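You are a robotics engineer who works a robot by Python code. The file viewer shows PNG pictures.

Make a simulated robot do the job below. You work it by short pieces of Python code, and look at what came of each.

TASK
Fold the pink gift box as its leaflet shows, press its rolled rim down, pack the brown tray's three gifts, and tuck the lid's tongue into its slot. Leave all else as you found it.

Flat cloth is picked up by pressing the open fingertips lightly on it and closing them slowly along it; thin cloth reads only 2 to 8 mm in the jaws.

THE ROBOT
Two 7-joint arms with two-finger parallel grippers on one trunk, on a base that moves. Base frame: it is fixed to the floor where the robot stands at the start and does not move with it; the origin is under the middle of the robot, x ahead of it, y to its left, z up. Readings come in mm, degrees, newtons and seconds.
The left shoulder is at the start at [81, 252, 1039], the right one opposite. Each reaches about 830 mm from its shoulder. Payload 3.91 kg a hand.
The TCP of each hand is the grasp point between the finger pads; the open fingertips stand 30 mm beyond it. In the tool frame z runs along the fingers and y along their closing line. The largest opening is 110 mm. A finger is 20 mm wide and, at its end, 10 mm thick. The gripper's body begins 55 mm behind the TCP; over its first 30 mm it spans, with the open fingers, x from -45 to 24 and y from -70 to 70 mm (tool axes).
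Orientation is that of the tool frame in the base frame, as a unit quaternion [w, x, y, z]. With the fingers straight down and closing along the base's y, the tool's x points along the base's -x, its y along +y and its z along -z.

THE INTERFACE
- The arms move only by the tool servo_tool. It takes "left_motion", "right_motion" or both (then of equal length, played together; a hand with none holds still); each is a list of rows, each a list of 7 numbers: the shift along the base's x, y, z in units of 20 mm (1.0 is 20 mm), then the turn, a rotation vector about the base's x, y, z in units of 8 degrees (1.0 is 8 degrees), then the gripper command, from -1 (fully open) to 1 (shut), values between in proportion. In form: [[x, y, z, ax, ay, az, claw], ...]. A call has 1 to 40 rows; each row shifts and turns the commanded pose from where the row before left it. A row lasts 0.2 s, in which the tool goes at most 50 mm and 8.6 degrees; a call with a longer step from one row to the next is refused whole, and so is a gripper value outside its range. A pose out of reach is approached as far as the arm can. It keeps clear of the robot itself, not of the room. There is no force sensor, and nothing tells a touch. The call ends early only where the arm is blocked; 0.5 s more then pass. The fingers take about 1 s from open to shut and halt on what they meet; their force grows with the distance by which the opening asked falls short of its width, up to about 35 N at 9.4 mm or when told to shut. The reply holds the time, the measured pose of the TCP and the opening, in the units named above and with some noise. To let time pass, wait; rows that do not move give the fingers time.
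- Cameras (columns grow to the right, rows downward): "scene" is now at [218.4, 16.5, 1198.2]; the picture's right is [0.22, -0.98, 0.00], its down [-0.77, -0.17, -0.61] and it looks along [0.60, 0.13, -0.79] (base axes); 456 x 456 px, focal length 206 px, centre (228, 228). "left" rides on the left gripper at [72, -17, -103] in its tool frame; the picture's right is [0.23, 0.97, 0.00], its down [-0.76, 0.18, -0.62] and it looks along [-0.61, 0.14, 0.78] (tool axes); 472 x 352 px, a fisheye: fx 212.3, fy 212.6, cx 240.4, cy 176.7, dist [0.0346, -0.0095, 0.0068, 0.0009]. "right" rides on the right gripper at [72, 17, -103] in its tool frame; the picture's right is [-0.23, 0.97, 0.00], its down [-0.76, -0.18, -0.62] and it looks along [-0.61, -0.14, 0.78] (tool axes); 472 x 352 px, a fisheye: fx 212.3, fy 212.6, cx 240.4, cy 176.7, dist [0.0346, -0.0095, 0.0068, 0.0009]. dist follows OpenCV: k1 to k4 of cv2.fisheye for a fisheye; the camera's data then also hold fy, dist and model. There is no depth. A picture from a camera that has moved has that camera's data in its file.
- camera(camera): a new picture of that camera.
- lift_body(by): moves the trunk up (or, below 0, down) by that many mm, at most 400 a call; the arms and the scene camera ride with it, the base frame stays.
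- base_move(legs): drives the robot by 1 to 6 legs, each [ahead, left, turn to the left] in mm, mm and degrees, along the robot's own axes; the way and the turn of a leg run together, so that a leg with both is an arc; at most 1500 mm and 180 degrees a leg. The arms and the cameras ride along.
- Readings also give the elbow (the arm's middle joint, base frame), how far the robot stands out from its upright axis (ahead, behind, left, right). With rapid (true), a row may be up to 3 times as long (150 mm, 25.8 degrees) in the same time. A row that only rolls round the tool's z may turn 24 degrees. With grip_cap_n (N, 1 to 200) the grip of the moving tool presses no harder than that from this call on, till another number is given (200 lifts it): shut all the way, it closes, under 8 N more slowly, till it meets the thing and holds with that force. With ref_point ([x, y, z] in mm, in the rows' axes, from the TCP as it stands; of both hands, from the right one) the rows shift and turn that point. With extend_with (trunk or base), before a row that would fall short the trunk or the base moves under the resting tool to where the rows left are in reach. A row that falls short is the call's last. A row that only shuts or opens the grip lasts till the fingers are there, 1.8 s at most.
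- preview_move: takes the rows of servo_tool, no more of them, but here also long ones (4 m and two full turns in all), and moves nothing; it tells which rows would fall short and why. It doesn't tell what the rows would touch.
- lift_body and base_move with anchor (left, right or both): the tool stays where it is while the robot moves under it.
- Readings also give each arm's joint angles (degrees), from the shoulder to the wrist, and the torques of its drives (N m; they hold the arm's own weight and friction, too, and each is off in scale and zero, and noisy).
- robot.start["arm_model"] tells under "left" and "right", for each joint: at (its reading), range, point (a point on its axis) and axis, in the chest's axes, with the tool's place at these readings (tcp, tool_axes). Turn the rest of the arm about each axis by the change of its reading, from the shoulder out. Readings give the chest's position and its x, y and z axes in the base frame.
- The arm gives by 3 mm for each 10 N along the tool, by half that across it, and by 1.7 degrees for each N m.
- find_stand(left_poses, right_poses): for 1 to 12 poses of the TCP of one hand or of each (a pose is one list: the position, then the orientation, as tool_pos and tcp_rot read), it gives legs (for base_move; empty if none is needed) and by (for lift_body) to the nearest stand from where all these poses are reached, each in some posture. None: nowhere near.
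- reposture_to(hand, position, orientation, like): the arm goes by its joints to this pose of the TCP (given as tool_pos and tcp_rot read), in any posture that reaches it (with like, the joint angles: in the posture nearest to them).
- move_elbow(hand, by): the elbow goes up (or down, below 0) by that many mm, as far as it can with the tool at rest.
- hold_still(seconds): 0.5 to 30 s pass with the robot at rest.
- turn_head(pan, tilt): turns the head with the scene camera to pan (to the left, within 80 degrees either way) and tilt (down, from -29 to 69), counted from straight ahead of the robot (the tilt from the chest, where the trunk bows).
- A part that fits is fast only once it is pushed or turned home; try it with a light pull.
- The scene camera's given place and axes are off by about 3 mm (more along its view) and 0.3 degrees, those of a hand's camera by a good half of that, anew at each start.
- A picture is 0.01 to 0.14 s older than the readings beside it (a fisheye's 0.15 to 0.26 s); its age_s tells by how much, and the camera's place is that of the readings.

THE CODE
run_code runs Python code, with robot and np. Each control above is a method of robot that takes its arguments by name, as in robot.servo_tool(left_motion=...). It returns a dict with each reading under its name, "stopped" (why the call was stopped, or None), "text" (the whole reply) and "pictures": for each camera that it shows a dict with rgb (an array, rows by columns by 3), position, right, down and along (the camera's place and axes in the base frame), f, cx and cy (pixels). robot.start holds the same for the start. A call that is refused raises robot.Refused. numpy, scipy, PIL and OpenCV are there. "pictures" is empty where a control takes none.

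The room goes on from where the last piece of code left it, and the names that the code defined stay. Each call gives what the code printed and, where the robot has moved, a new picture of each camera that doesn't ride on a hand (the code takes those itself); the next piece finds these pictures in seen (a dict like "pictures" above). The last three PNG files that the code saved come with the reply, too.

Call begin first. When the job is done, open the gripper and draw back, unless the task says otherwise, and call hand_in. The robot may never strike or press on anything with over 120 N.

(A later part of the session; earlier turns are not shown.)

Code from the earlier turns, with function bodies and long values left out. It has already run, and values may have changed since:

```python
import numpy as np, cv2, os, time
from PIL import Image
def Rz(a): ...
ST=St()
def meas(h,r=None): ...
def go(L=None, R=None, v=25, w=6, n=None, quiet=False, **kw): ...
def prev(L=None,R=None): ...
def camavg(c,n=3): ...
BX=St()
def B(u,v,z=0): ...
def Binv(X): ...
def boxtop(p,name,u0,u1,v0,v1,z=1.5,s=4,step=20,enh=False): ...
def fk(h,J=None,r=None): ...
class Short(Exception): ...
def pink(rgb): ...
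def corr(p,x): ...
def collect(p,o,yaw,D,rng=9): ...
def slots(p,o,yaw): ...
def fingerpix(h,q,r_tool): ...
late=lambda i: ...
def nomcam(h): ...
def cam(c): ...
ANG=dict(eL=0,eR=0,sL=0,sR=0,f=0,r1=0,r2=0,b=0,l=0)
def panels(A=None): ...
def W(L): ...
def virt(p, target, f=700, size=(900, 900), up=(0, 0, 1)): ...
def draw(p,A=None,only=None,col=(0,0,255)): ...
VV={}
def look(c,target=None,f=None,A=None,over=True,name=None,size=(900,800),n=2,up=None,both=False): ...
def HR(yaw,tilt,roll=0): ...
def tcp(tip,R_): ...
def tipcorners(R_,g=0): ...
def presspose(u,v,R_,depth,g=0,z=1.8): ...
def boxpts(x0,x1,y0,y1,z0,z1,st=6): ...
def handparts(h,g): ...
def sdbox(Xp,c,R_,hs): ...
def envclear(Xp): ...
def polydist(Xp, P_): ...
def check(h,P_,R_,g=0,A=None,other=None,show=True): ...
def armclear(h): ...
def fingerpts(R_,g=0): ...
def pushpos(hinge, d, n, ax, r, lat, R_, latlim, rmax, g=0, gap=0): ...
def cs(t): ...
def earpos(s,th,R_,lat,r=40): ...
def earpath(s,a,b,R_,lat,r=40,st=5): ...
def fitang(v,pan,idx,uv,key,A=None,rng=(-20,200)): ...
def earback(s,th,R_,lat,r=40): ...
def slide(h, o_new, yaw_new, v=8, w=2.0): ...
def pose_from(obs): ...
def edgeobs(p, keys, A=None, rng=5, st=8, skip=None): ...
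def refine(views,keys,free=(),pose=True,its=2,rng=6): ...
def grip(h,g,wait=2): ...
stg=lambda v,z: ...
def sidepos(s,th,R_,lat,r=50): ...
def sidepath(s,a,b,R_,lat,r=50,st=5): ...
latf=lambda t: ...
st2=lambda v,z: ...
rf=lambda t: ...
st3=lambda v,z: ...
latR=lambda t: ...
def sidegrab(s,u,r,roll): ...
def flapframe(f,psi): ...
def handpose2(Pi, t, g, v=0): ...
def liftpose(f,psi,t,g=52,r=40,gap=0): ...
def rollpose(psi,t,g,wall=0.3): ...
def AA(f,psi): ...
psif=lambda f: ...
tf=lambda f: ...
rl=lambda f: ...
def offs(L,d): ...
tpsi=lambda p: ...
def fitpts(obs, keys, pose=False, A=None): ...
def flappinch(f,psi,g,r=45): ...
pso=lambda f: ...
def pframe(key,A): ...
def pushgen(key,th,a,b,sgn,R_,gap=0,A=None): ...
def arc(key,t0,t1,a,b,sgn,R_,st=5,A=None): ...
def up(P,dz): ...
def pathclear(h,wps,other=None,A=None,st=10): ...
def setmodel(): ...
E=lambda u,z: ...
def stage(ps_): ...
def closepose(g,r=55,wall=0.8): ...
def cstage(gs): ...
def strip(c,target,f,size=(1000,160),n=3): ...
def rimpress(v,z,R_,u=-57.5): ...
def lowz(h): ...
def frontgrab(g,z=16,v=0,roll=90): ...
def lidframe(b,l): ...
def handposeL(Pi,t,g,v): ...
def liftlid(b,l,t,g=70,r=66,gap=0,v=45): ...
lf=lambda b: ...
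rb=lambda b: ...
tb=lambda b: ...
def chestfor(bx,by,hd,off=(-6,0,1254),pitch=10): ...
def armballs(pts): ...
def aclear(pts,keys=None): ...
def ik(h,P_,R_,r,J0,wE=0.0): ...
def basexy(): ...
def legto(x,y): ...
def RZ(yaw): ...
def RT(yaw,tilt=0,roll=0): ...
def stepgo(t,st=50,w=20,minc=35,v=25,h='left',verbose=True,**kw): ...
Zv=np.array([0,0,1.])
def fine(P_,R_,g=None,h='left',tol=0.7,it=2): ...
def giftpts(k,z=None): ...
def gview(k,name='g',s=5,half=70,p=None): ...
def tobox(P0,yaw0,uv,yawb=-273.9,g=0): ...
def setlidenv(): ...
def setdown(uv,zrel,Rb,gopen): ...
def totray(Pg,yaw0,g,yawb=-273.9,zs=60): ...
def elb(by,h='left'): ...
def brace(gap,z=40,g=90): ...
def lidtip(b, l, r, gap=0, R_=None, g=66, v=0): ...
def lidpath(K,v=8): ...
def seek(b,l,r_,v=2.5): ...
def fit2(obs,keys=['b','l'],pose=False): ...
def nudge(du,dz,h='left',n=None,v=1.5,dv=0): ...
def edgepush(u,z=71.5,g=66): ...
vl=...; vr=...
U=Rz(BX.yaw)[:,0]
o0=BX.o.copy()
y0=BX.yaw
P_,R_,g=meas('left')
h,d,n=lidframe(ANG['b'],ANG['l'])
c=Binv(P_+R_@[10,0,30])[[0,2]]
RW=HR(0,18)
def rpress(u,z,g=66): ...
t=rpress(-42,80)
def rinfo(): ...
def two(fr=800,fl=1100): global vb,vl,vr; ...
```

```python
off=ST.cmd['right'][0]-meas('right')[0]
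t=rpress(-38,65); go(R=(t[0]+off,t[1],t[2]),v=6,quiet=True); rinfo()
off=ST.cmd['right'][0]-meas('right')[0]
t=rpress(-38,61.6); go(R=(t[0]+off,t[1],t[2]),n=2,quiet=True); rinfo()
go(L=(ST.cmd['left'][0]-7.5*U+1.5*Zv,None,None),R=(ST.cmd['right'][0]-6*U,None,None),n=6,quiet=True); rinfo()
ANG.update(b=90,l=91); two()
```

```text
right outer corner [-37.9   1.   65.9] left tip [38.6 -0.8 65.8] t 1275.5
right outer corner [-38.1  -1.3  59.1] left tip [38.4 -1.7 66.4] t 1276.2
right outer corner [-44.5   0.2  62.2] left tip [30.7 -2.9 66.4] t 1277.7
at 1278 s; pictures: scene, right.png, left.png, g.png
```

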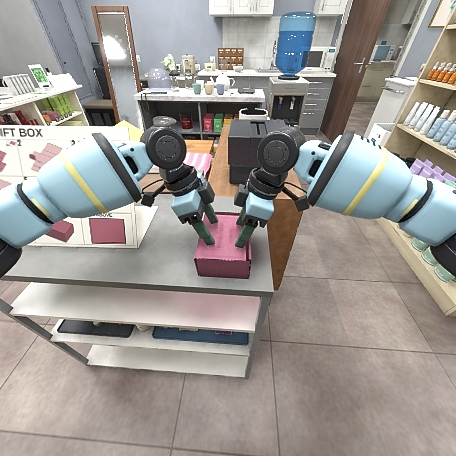

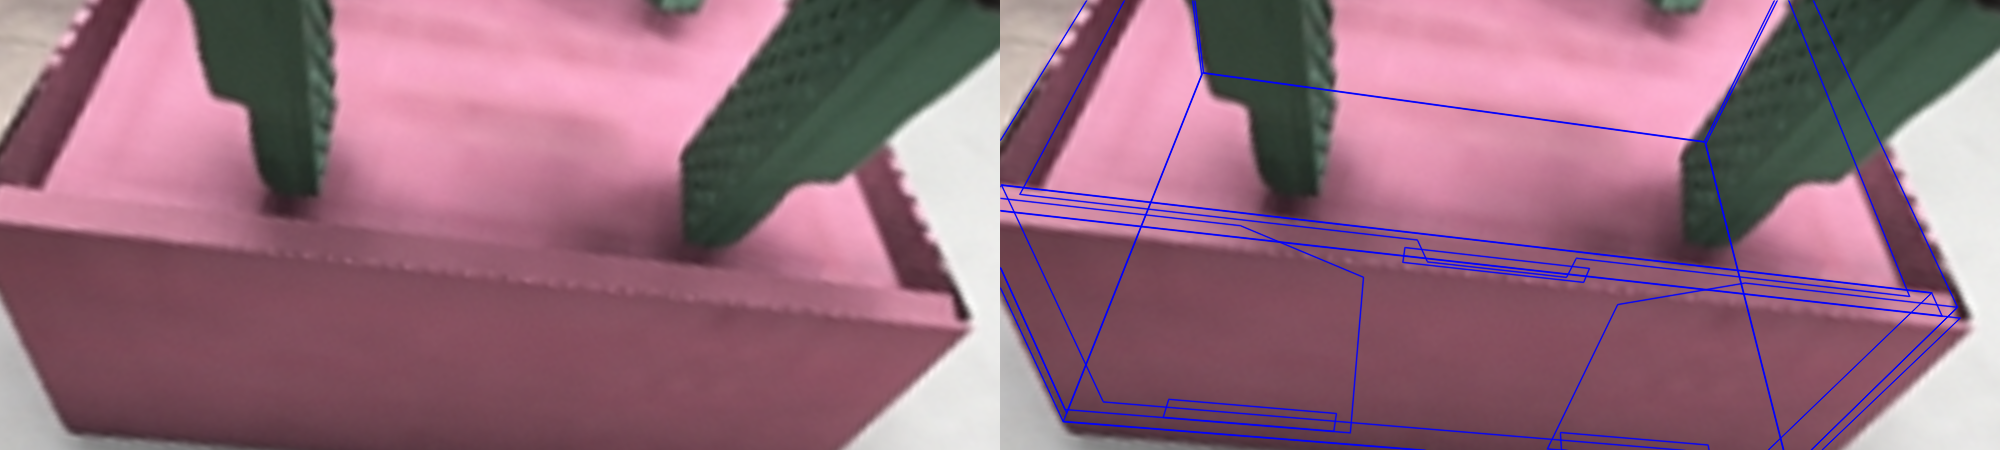

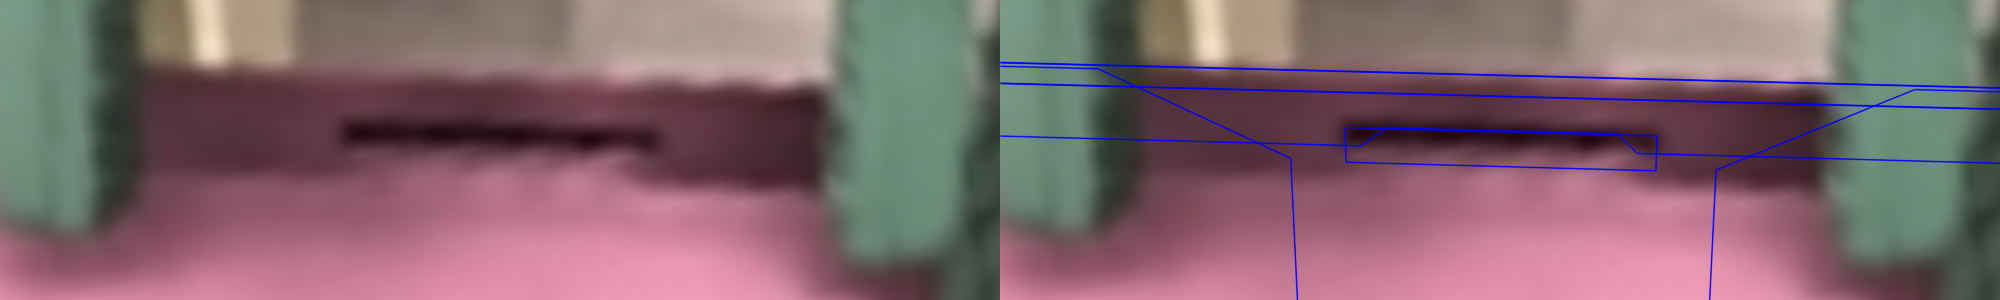

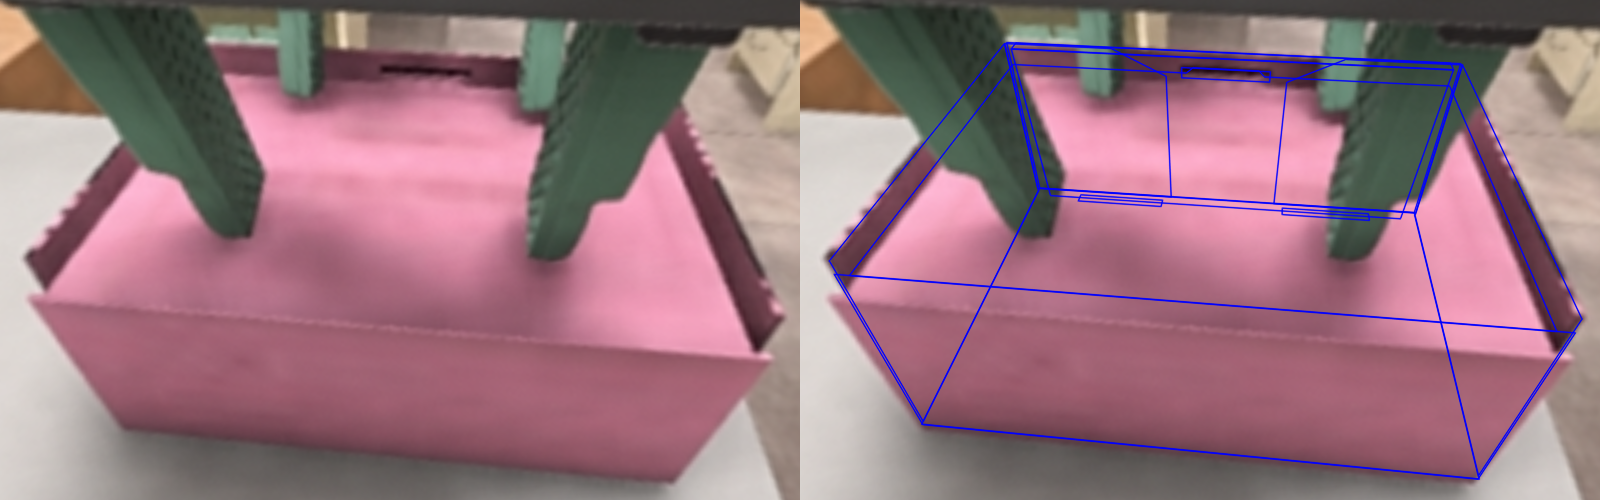

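```python
go(L=(ST.cmd['left'][0]-2*U+3*Zv,None,None),n=5,quiet=True); rinfo()
two()
```

```text
right outer corner [-44.4   0.2  62.1] left tip [28.2 -1.8 70.6] t 1279.4
at 1280 s; pictures: scene, right.png, left.png, g.png
```

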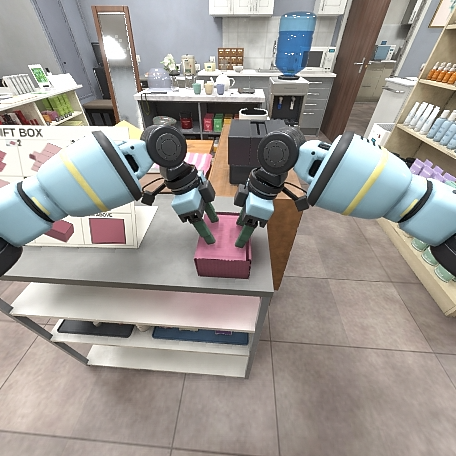

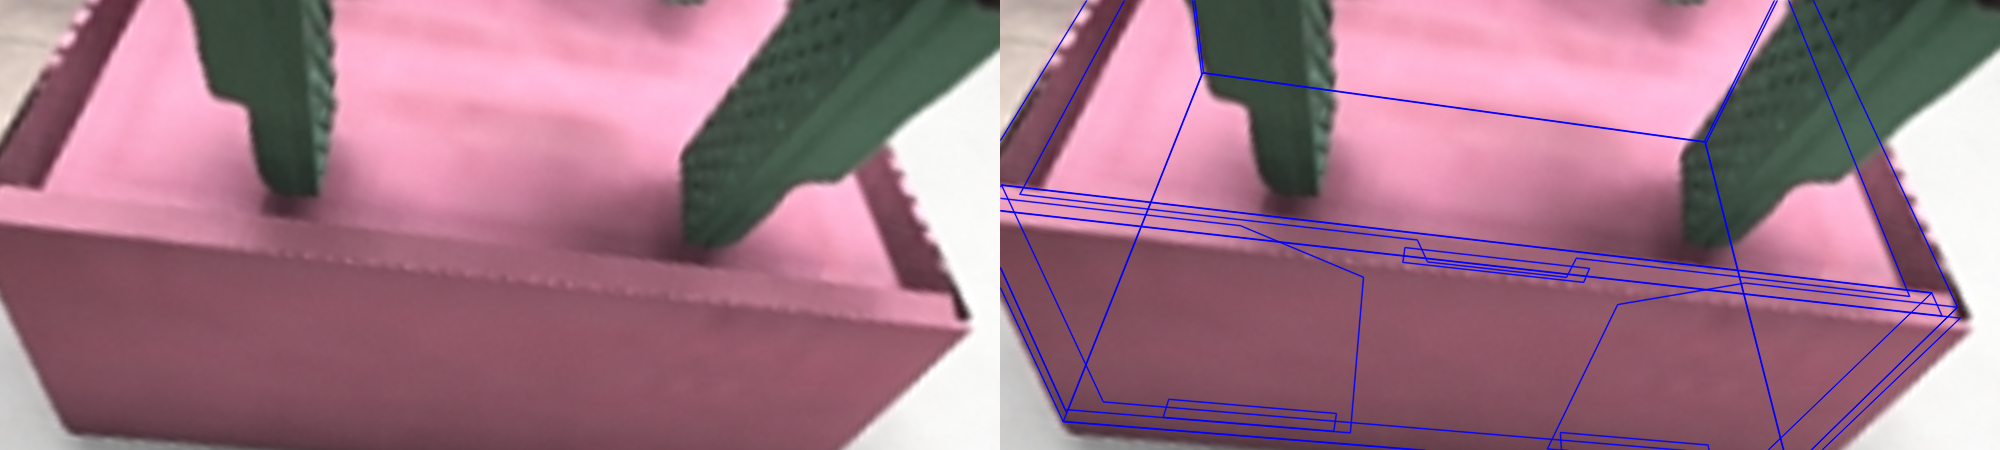

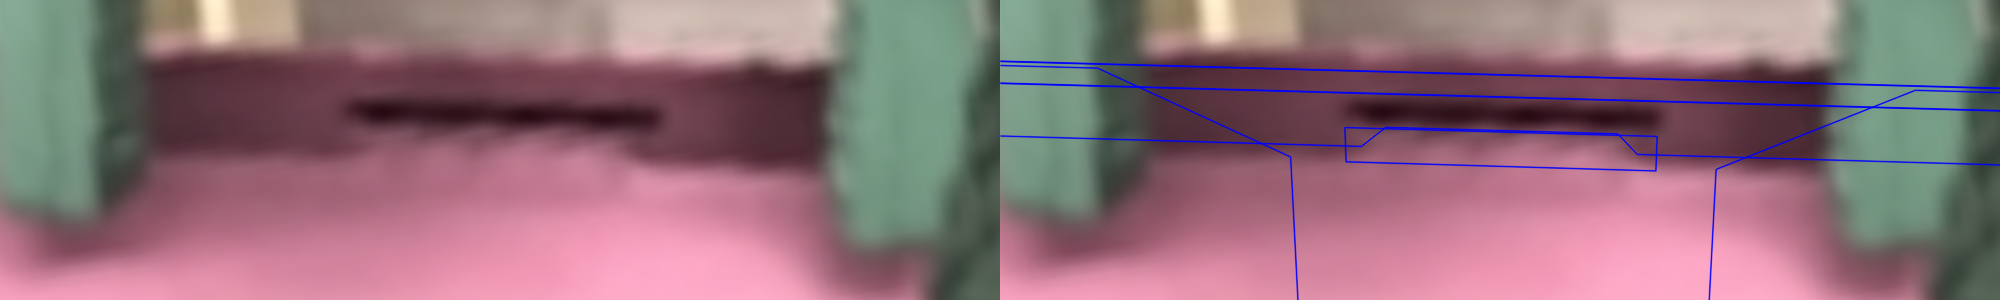

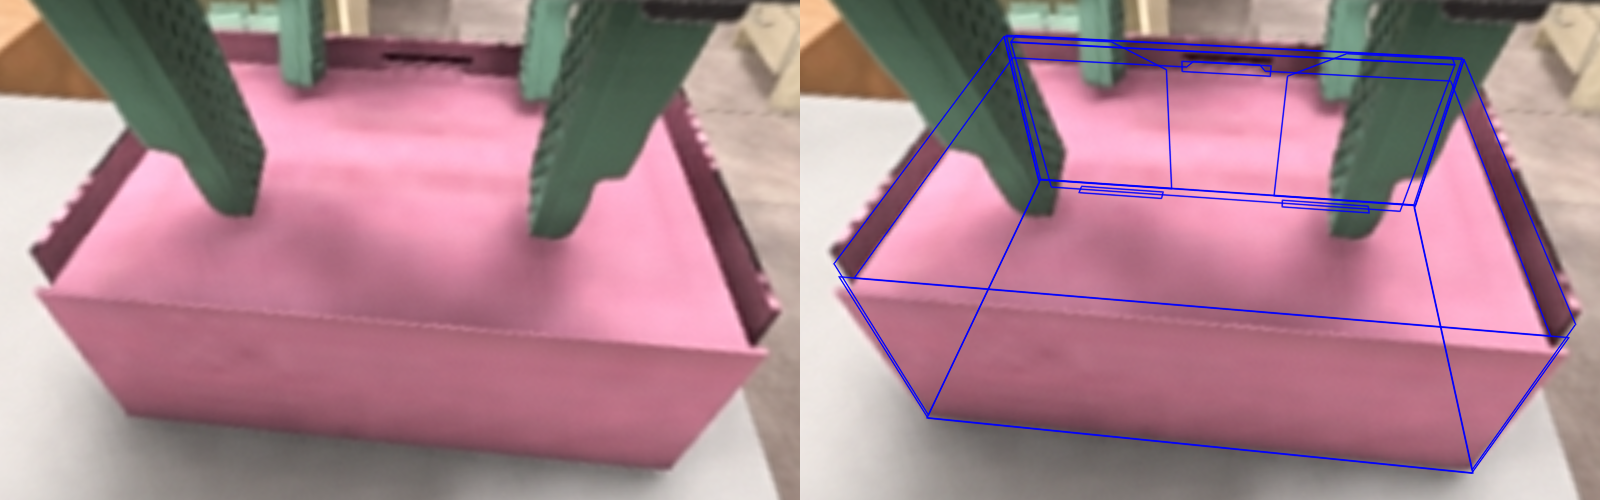

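```python
go(R=(ST.cmd['right'][0]-1*U+3*Zv,None,None),n=7,quiet=True); rinfo()
two()
```

```text
right outer corner [-43.9  -1.   64.2] left tip [28.2 -1.7 70.4] t 1281.4
at 1282 s; pictures: scene, right.png, left.png, g.png
```

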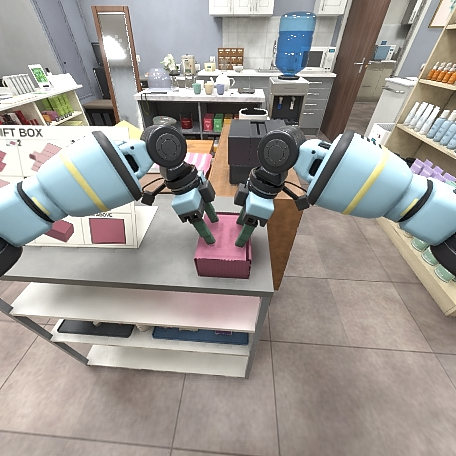

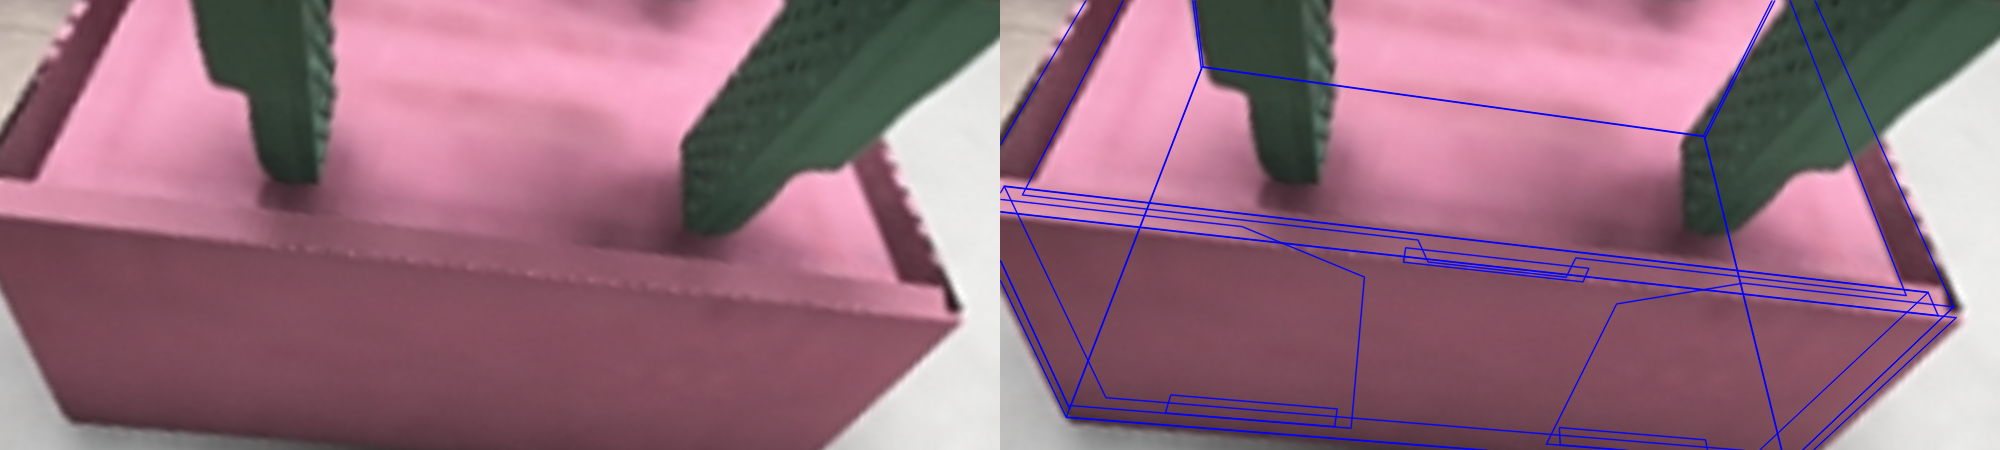

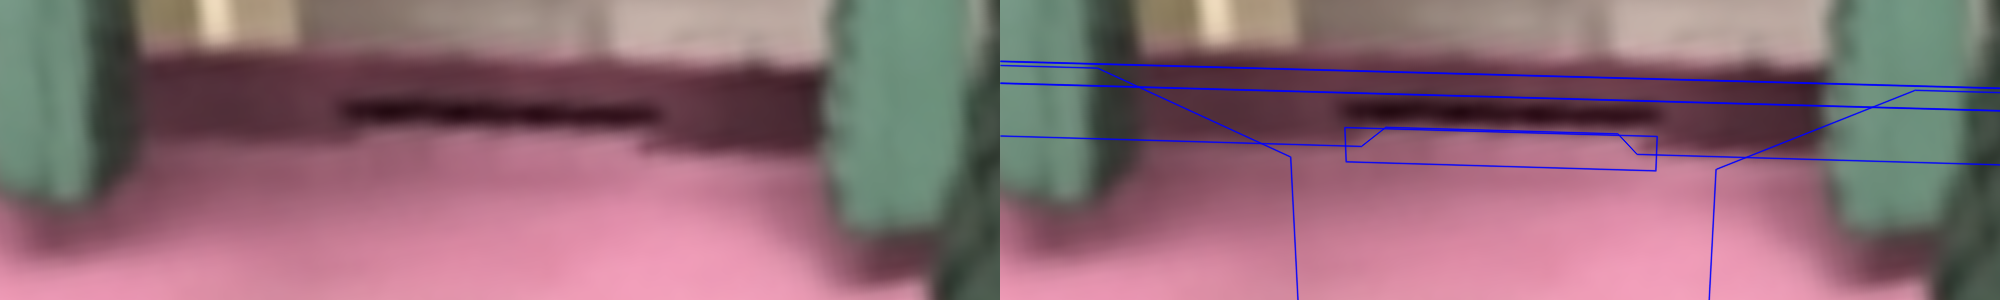

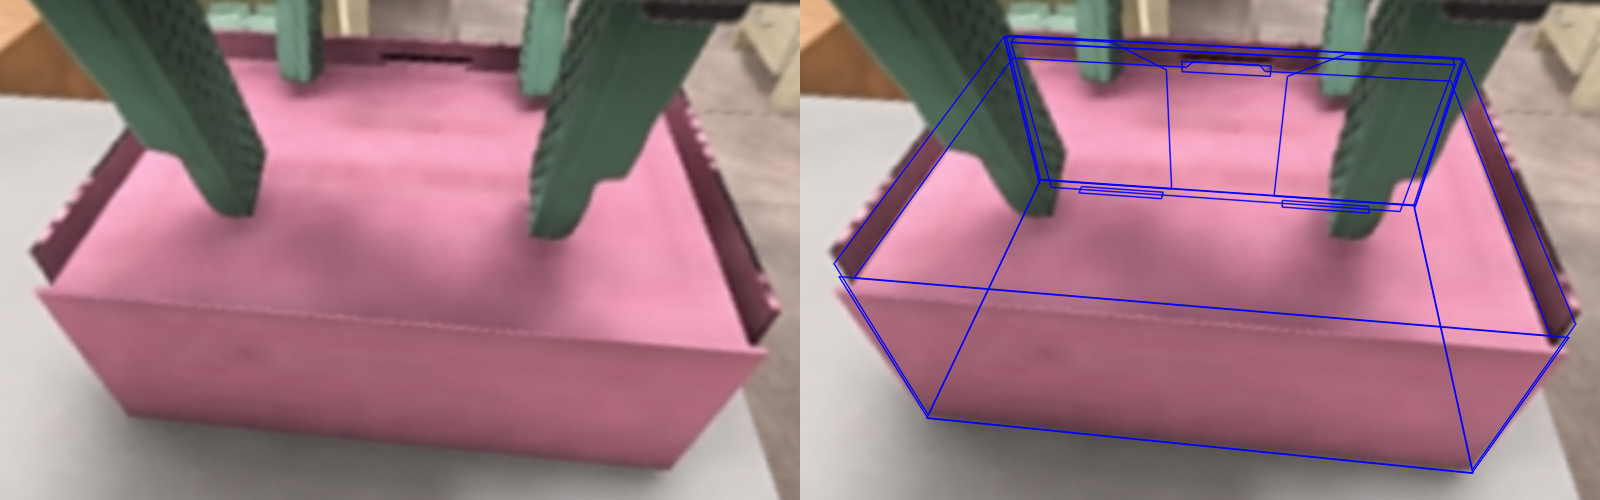

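```python
go(R=(ST.cmd['right'][0]-0.5*U+1.8*Zv,None,None),n=5,quiet=True); rinfo()
two()
```

```text
right outer corner [-45.1  -1.7  64.6] left tip [28.1 -1.7 70.4] t 1283.1
at 1284 s; pictures: scene, right.png, left.png, g.png
```

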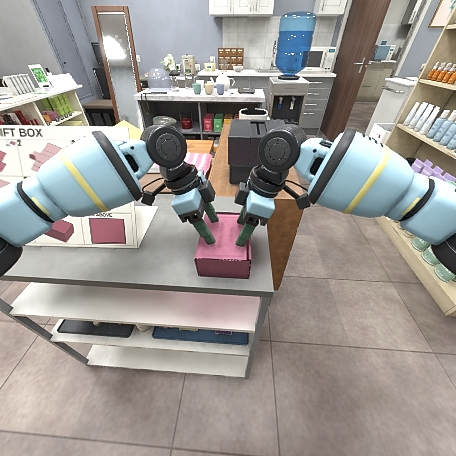

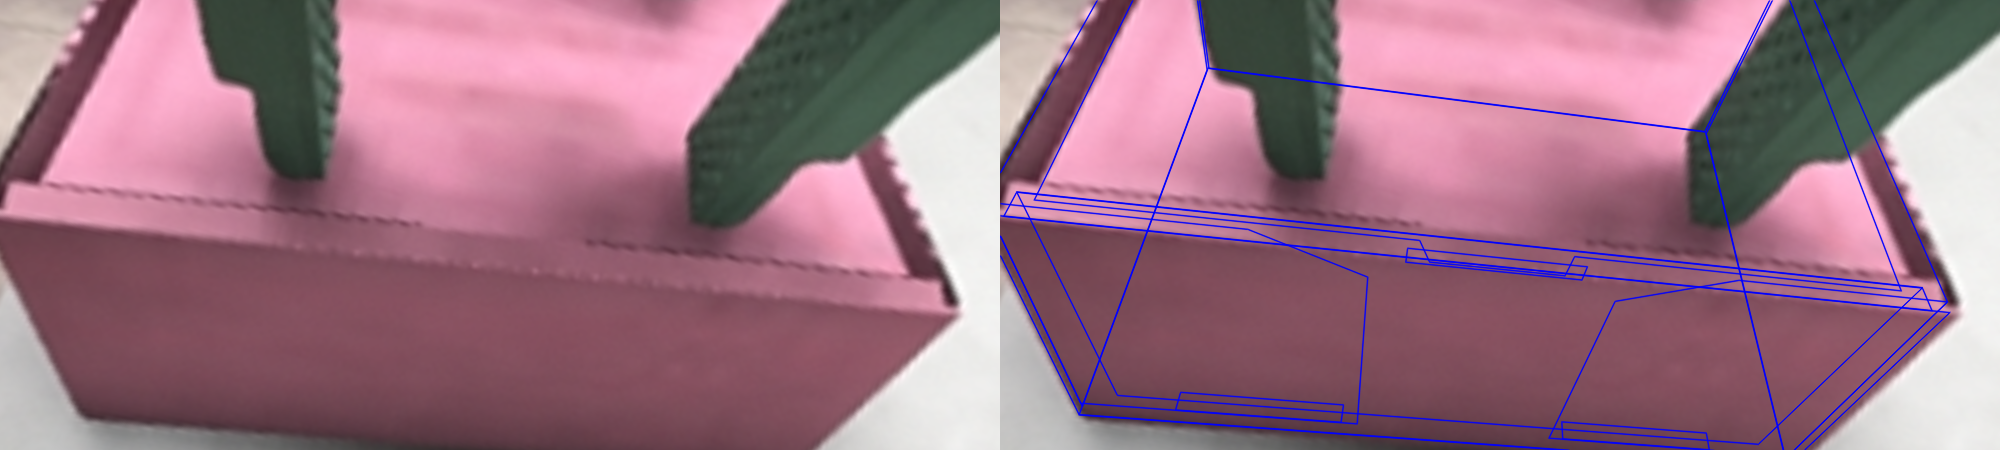

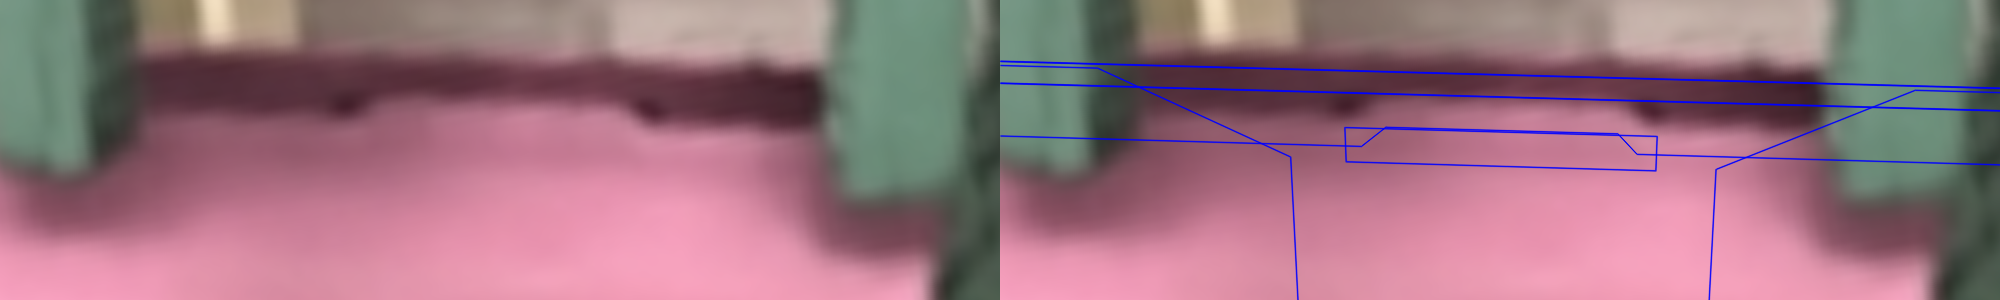

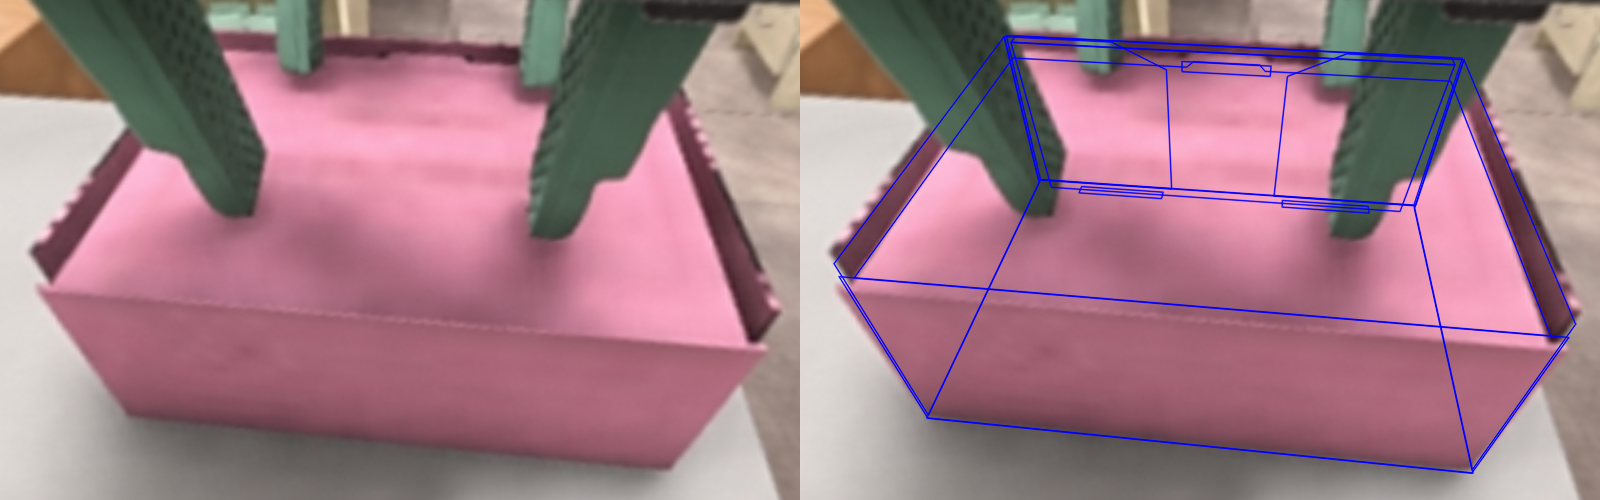

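```python
go(R=(ST.cmd['right'][0]-3.5*U-1.0*Zv,None,None),n=7,quiet=True); rinfo()
two()
```

```text
right outer corner [-48.6  -0.3  65.5] left tip [28.2 -1.6 70.5] t 1285.2
at 1286 s; pictures: scene, right.png, left.png, g.png
```

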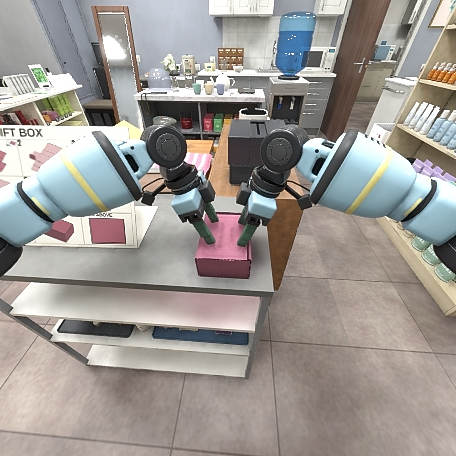

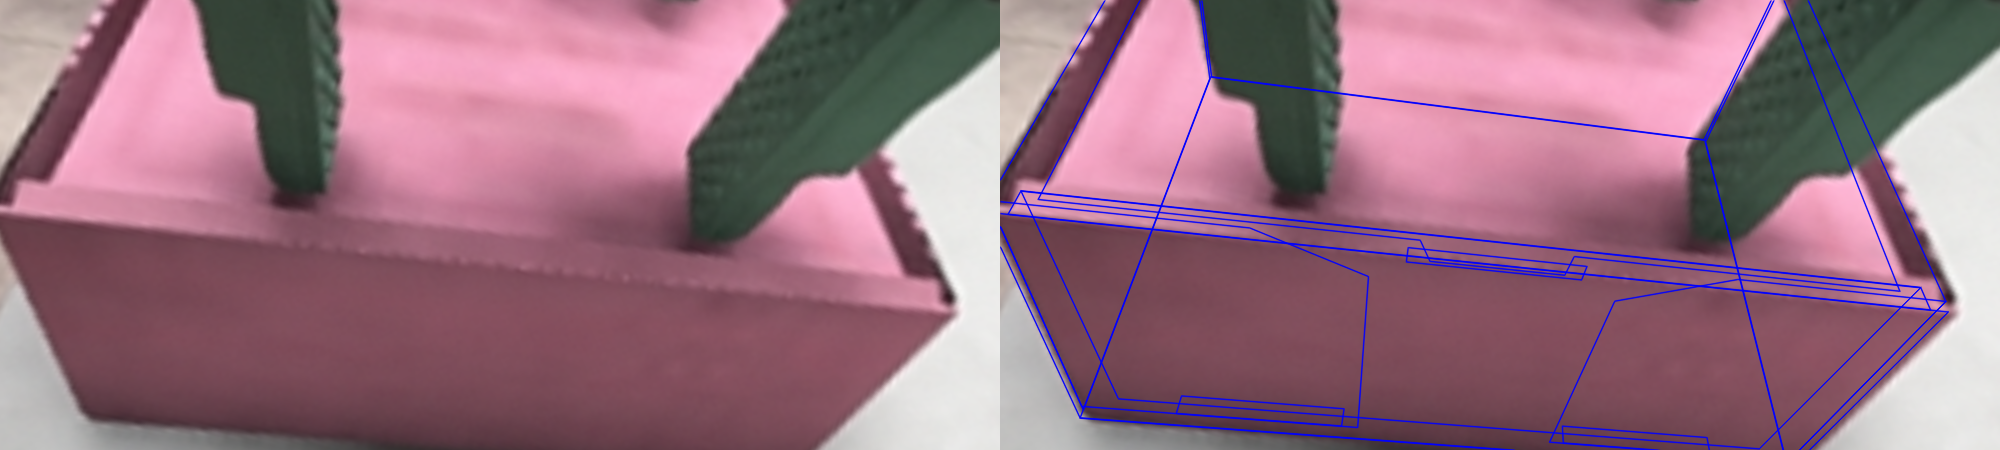

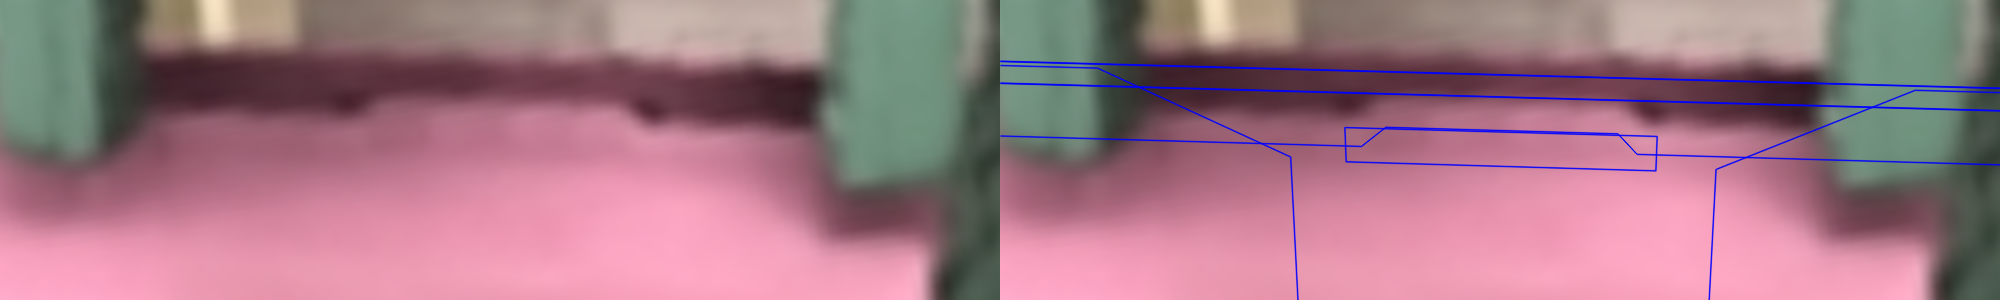

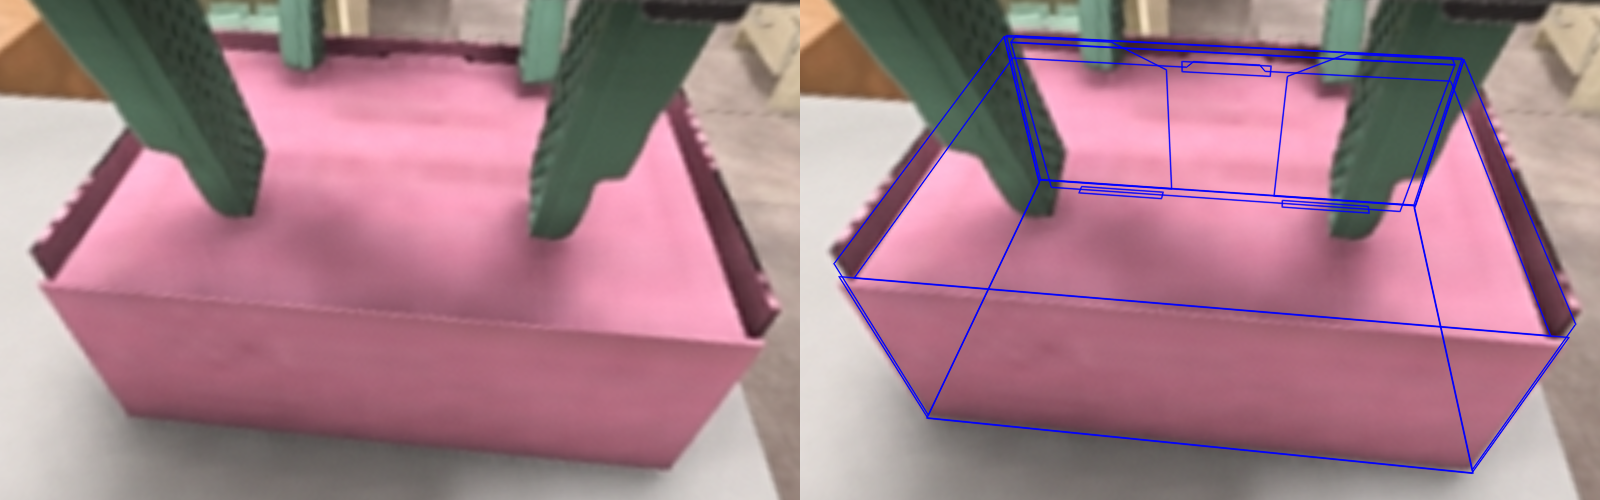

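```python
RL2=HR(180,36)
def bpush(u,z=56,g=66): return (tcp(B(u,0,z)+10*RL2[:,0],RL2),RL2,g)   # (u,z) of the leading corner
wl=[(ST.cmd['left'][0]+10*Zv,None,None),bpush(72,88),bpush(70,56)]
ANG.update(b=89,l=91.5)
check('left',*bpush(56),other=tuple(meas('right')))
r=prev(L=wl+[bpush(55)]); pathclear('left',wl,other=tuple(meas('right')))
def linfo():
    P_,R_,g=meas('left'); print('left leading corner',np.round(Binv(P_+R_@[-10,0,30]),1),'t',ST.last['clock'])
if 'every row' in r['text']:
    go(L=wl,v=15,w=5,quiet=True); linfo(); print(aclear(fk('left')[0]))
    off=ST.cmd['left'][0]-meas('left')[0]; t=bpush(55.5)
    go(L=(t[0]+off,t[1],t[2]),v=1.6,quiet=True); linfo(); rinfo()
    ANG.update(b=91,l=89.5)
    two()
```

```text
tip:table 44.2 [('b', -0.8), ('l', 2.1)] | fing:table 68.5 [('l', 19.9), ('b', 19.9)] | body:leaf 70.7 [] | cam:leaf 37.5 [] | wrist:leaf 54.9 [] | other 86.6
every row is in reach
path: box (10.1, 'tip', 'b', 2) env (36.0, 'cam', 'leaf', 2) other 41.5
left leading corner [70.7  0.4 53.1] t 1287.9
(48, 'leaf')
left leading corner [55.3  1.  58. ] t 1290.2
right outer corner [-48.9  -0.5  65.3] left tip [63.5  1.  52.2] t 1290.2
at 1291 s; pictures: scene, right.png, left.png, g.png
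```

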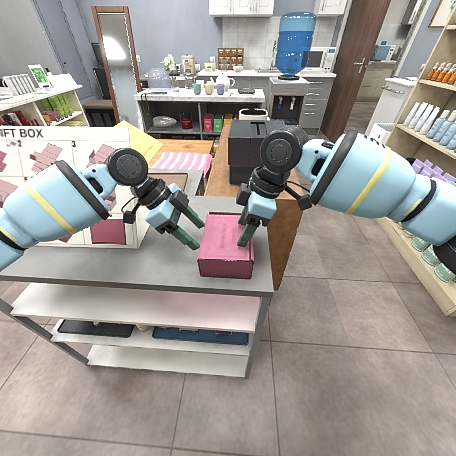

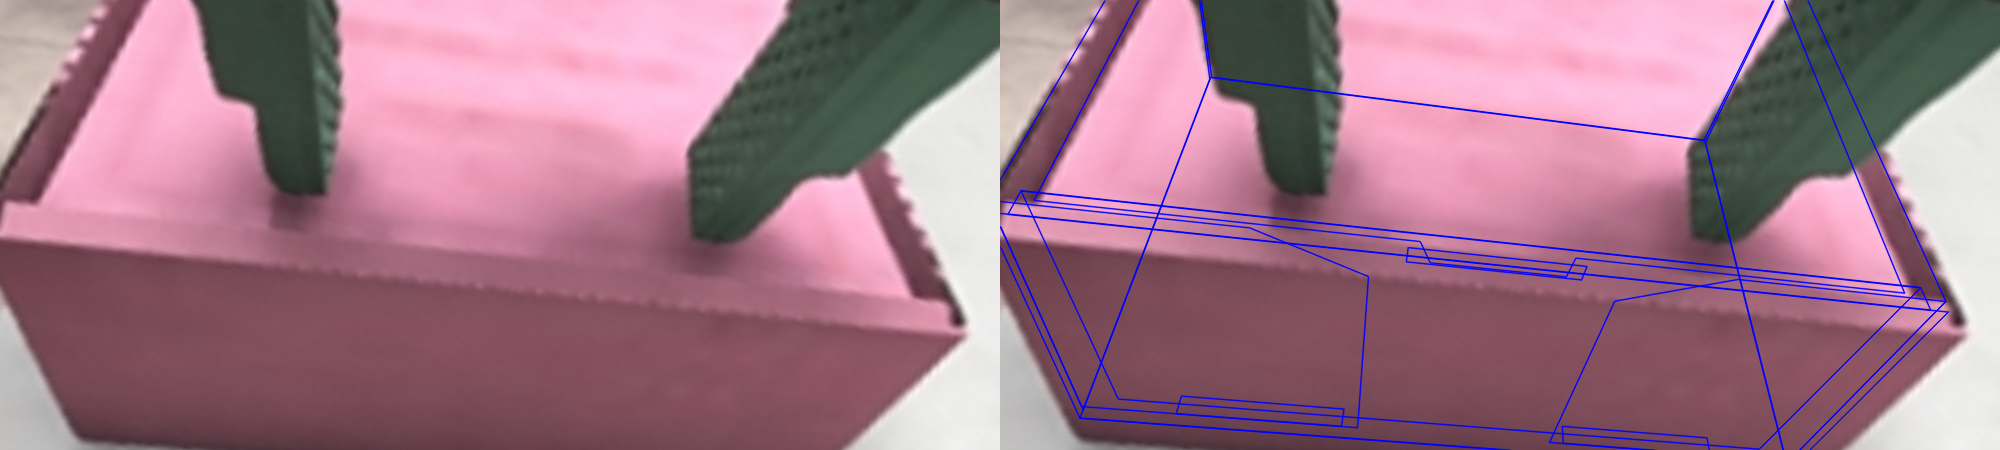

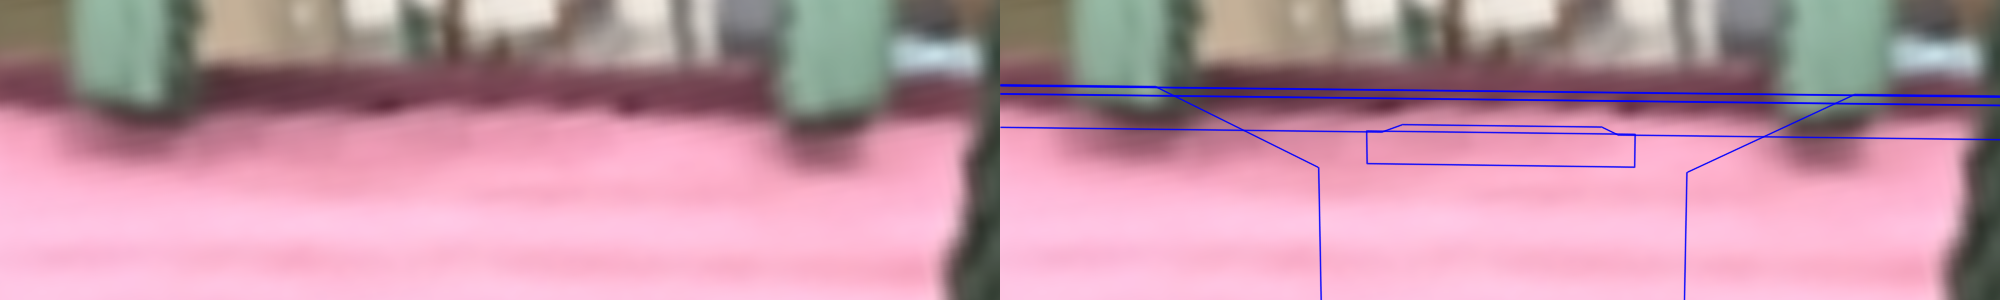

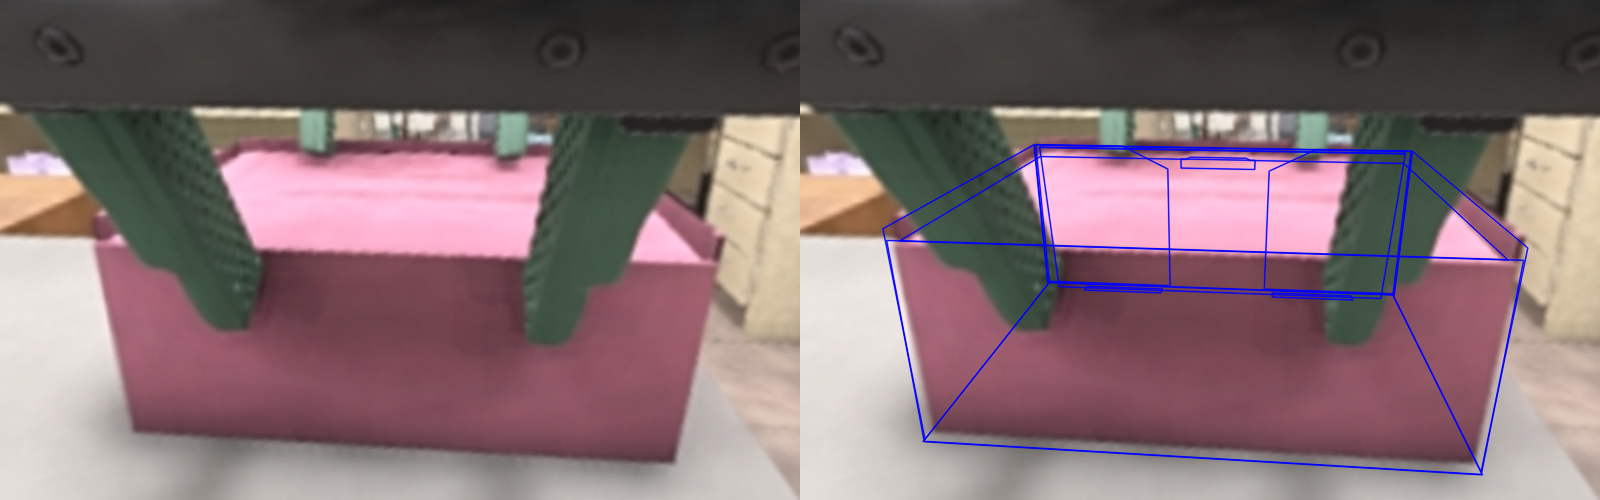

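```python
BX.o=B(-4.5,0,0)
go(R=(ST.cmd['right'][0]+8*Zv,None,None),n=8,quiet=True); rinfo()
two()
```

```text
right outer corner [-44.7  -1.5  73.8] left tip [67.8  1.1 52.2] t 1292.6
at 1293 s; pictures: scene, right.png, left.png, g.png
```

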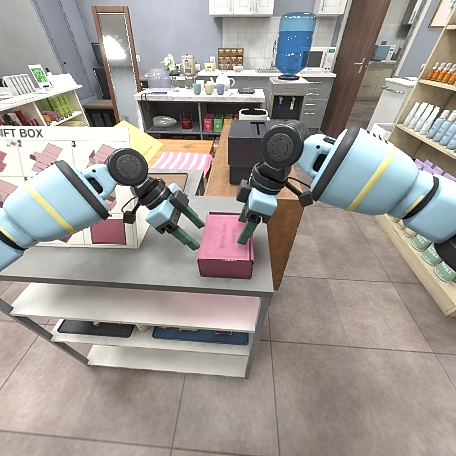

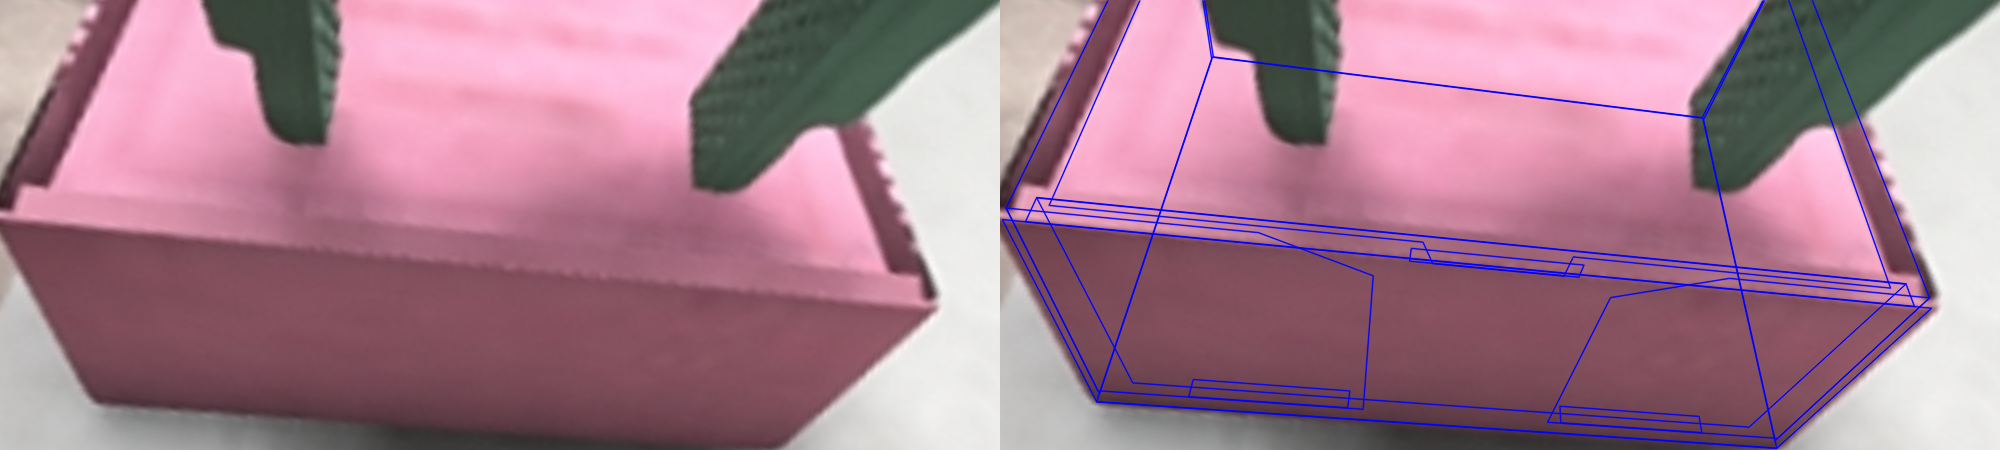

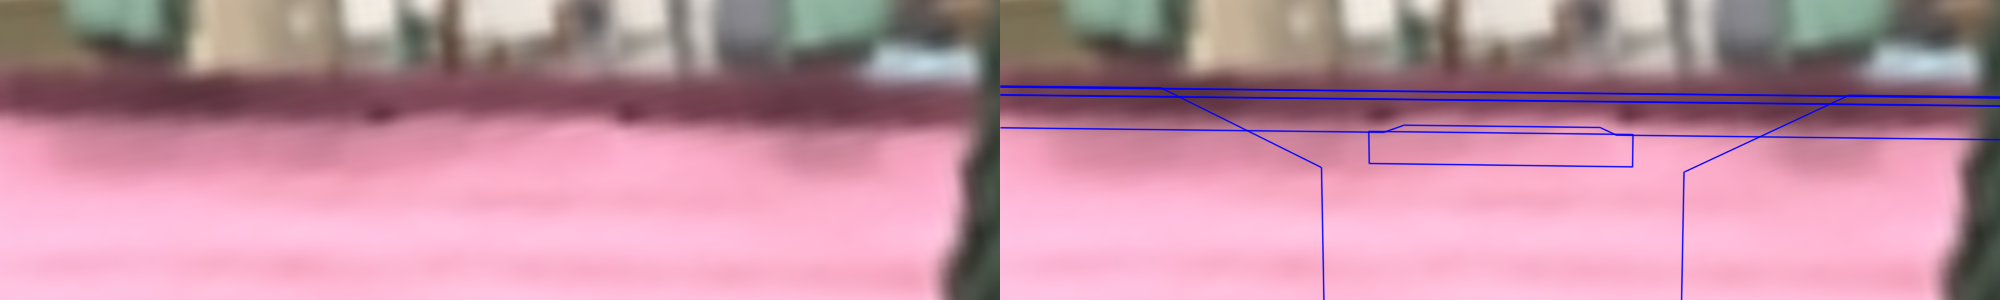

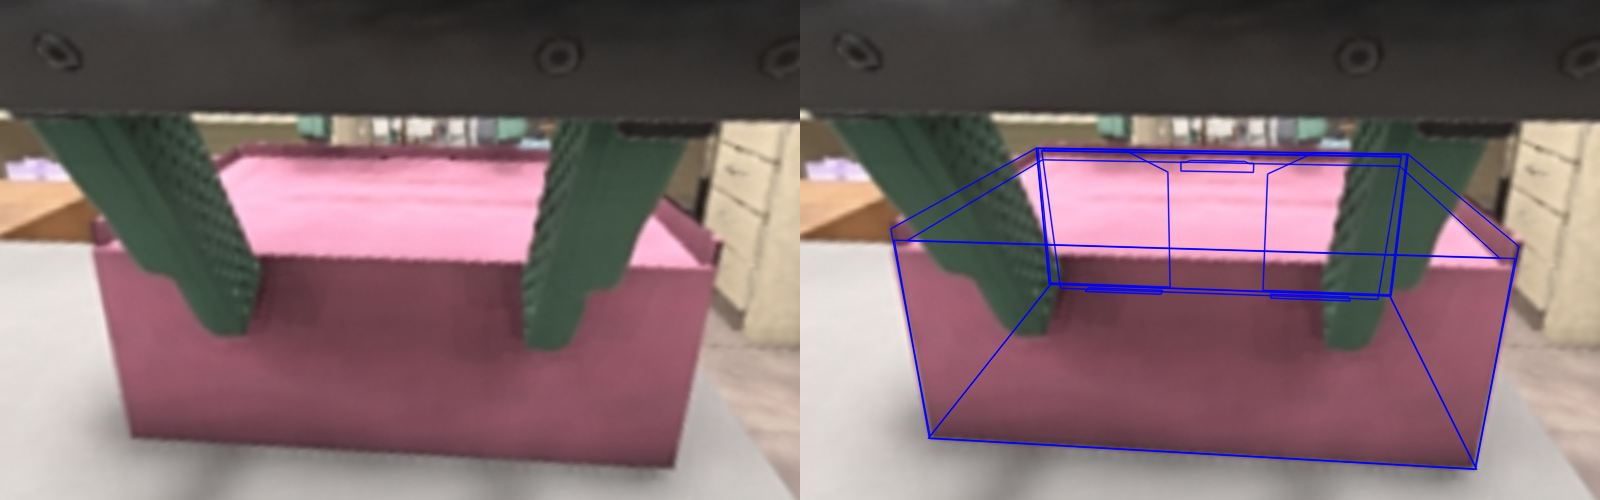

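```python
RR=HR(180,-12)
wr=[(ST.cmd['right'][0]+35*Zv,None,66),(tcp(B(-160,0,105),HR(0,12)),HR(0,12),66),(tcp(B(-175,0,100),HR(300,-5)),HR(300,-5),80),(tcp(B(-175,0,100),HR(235,-20)),HR(235,-20),90),up(brace(40,24),50),brace(10,24)]
r=prev(R=wr); c=pathclear('right',wr,other=tuple(meas('left'))); check('right',*brace(0,24),other=tuple(meas('left')))
if 'every row' in r['text'] and c>3:
    go(R=wr,v=25,w=8)
    robot.hold_still(seconds=0.7)
    pr=camavg('right',4)
    im=boxtop(pr,None,-80,20,-100,100,z=66,s=8,step=10); Image.fromarray(im).save('g.png')
    vr=look('right',target=B(-35,0,66),f=450,both=True,size=(1000,600),up=U)
```

```text
every row is in reach
path: box (9.9, 'tip', 'f', 5) env (19.8, 'tip', 'table', 5) other 87.8
tip:table 19.8 [('f', -0.1), ('eR', 1.9)] | fing:table 49.2 [('f', 6.1), ('eR', 8.1)] | body:table 98.0 [] | cam:table 159.9 [] | wrist:table 153.1 [] | other 78.1
right pos [481.4  15.7 853.9] err [-1.4  2.2  1.9] roterr [0.  0.2 0. ] open 89.9 J [126.  25. -92.  84.  98. -79. 151.]
clock 1300.4 stopped None
at 1301 s; pictures: scene, g.png, right.png
```

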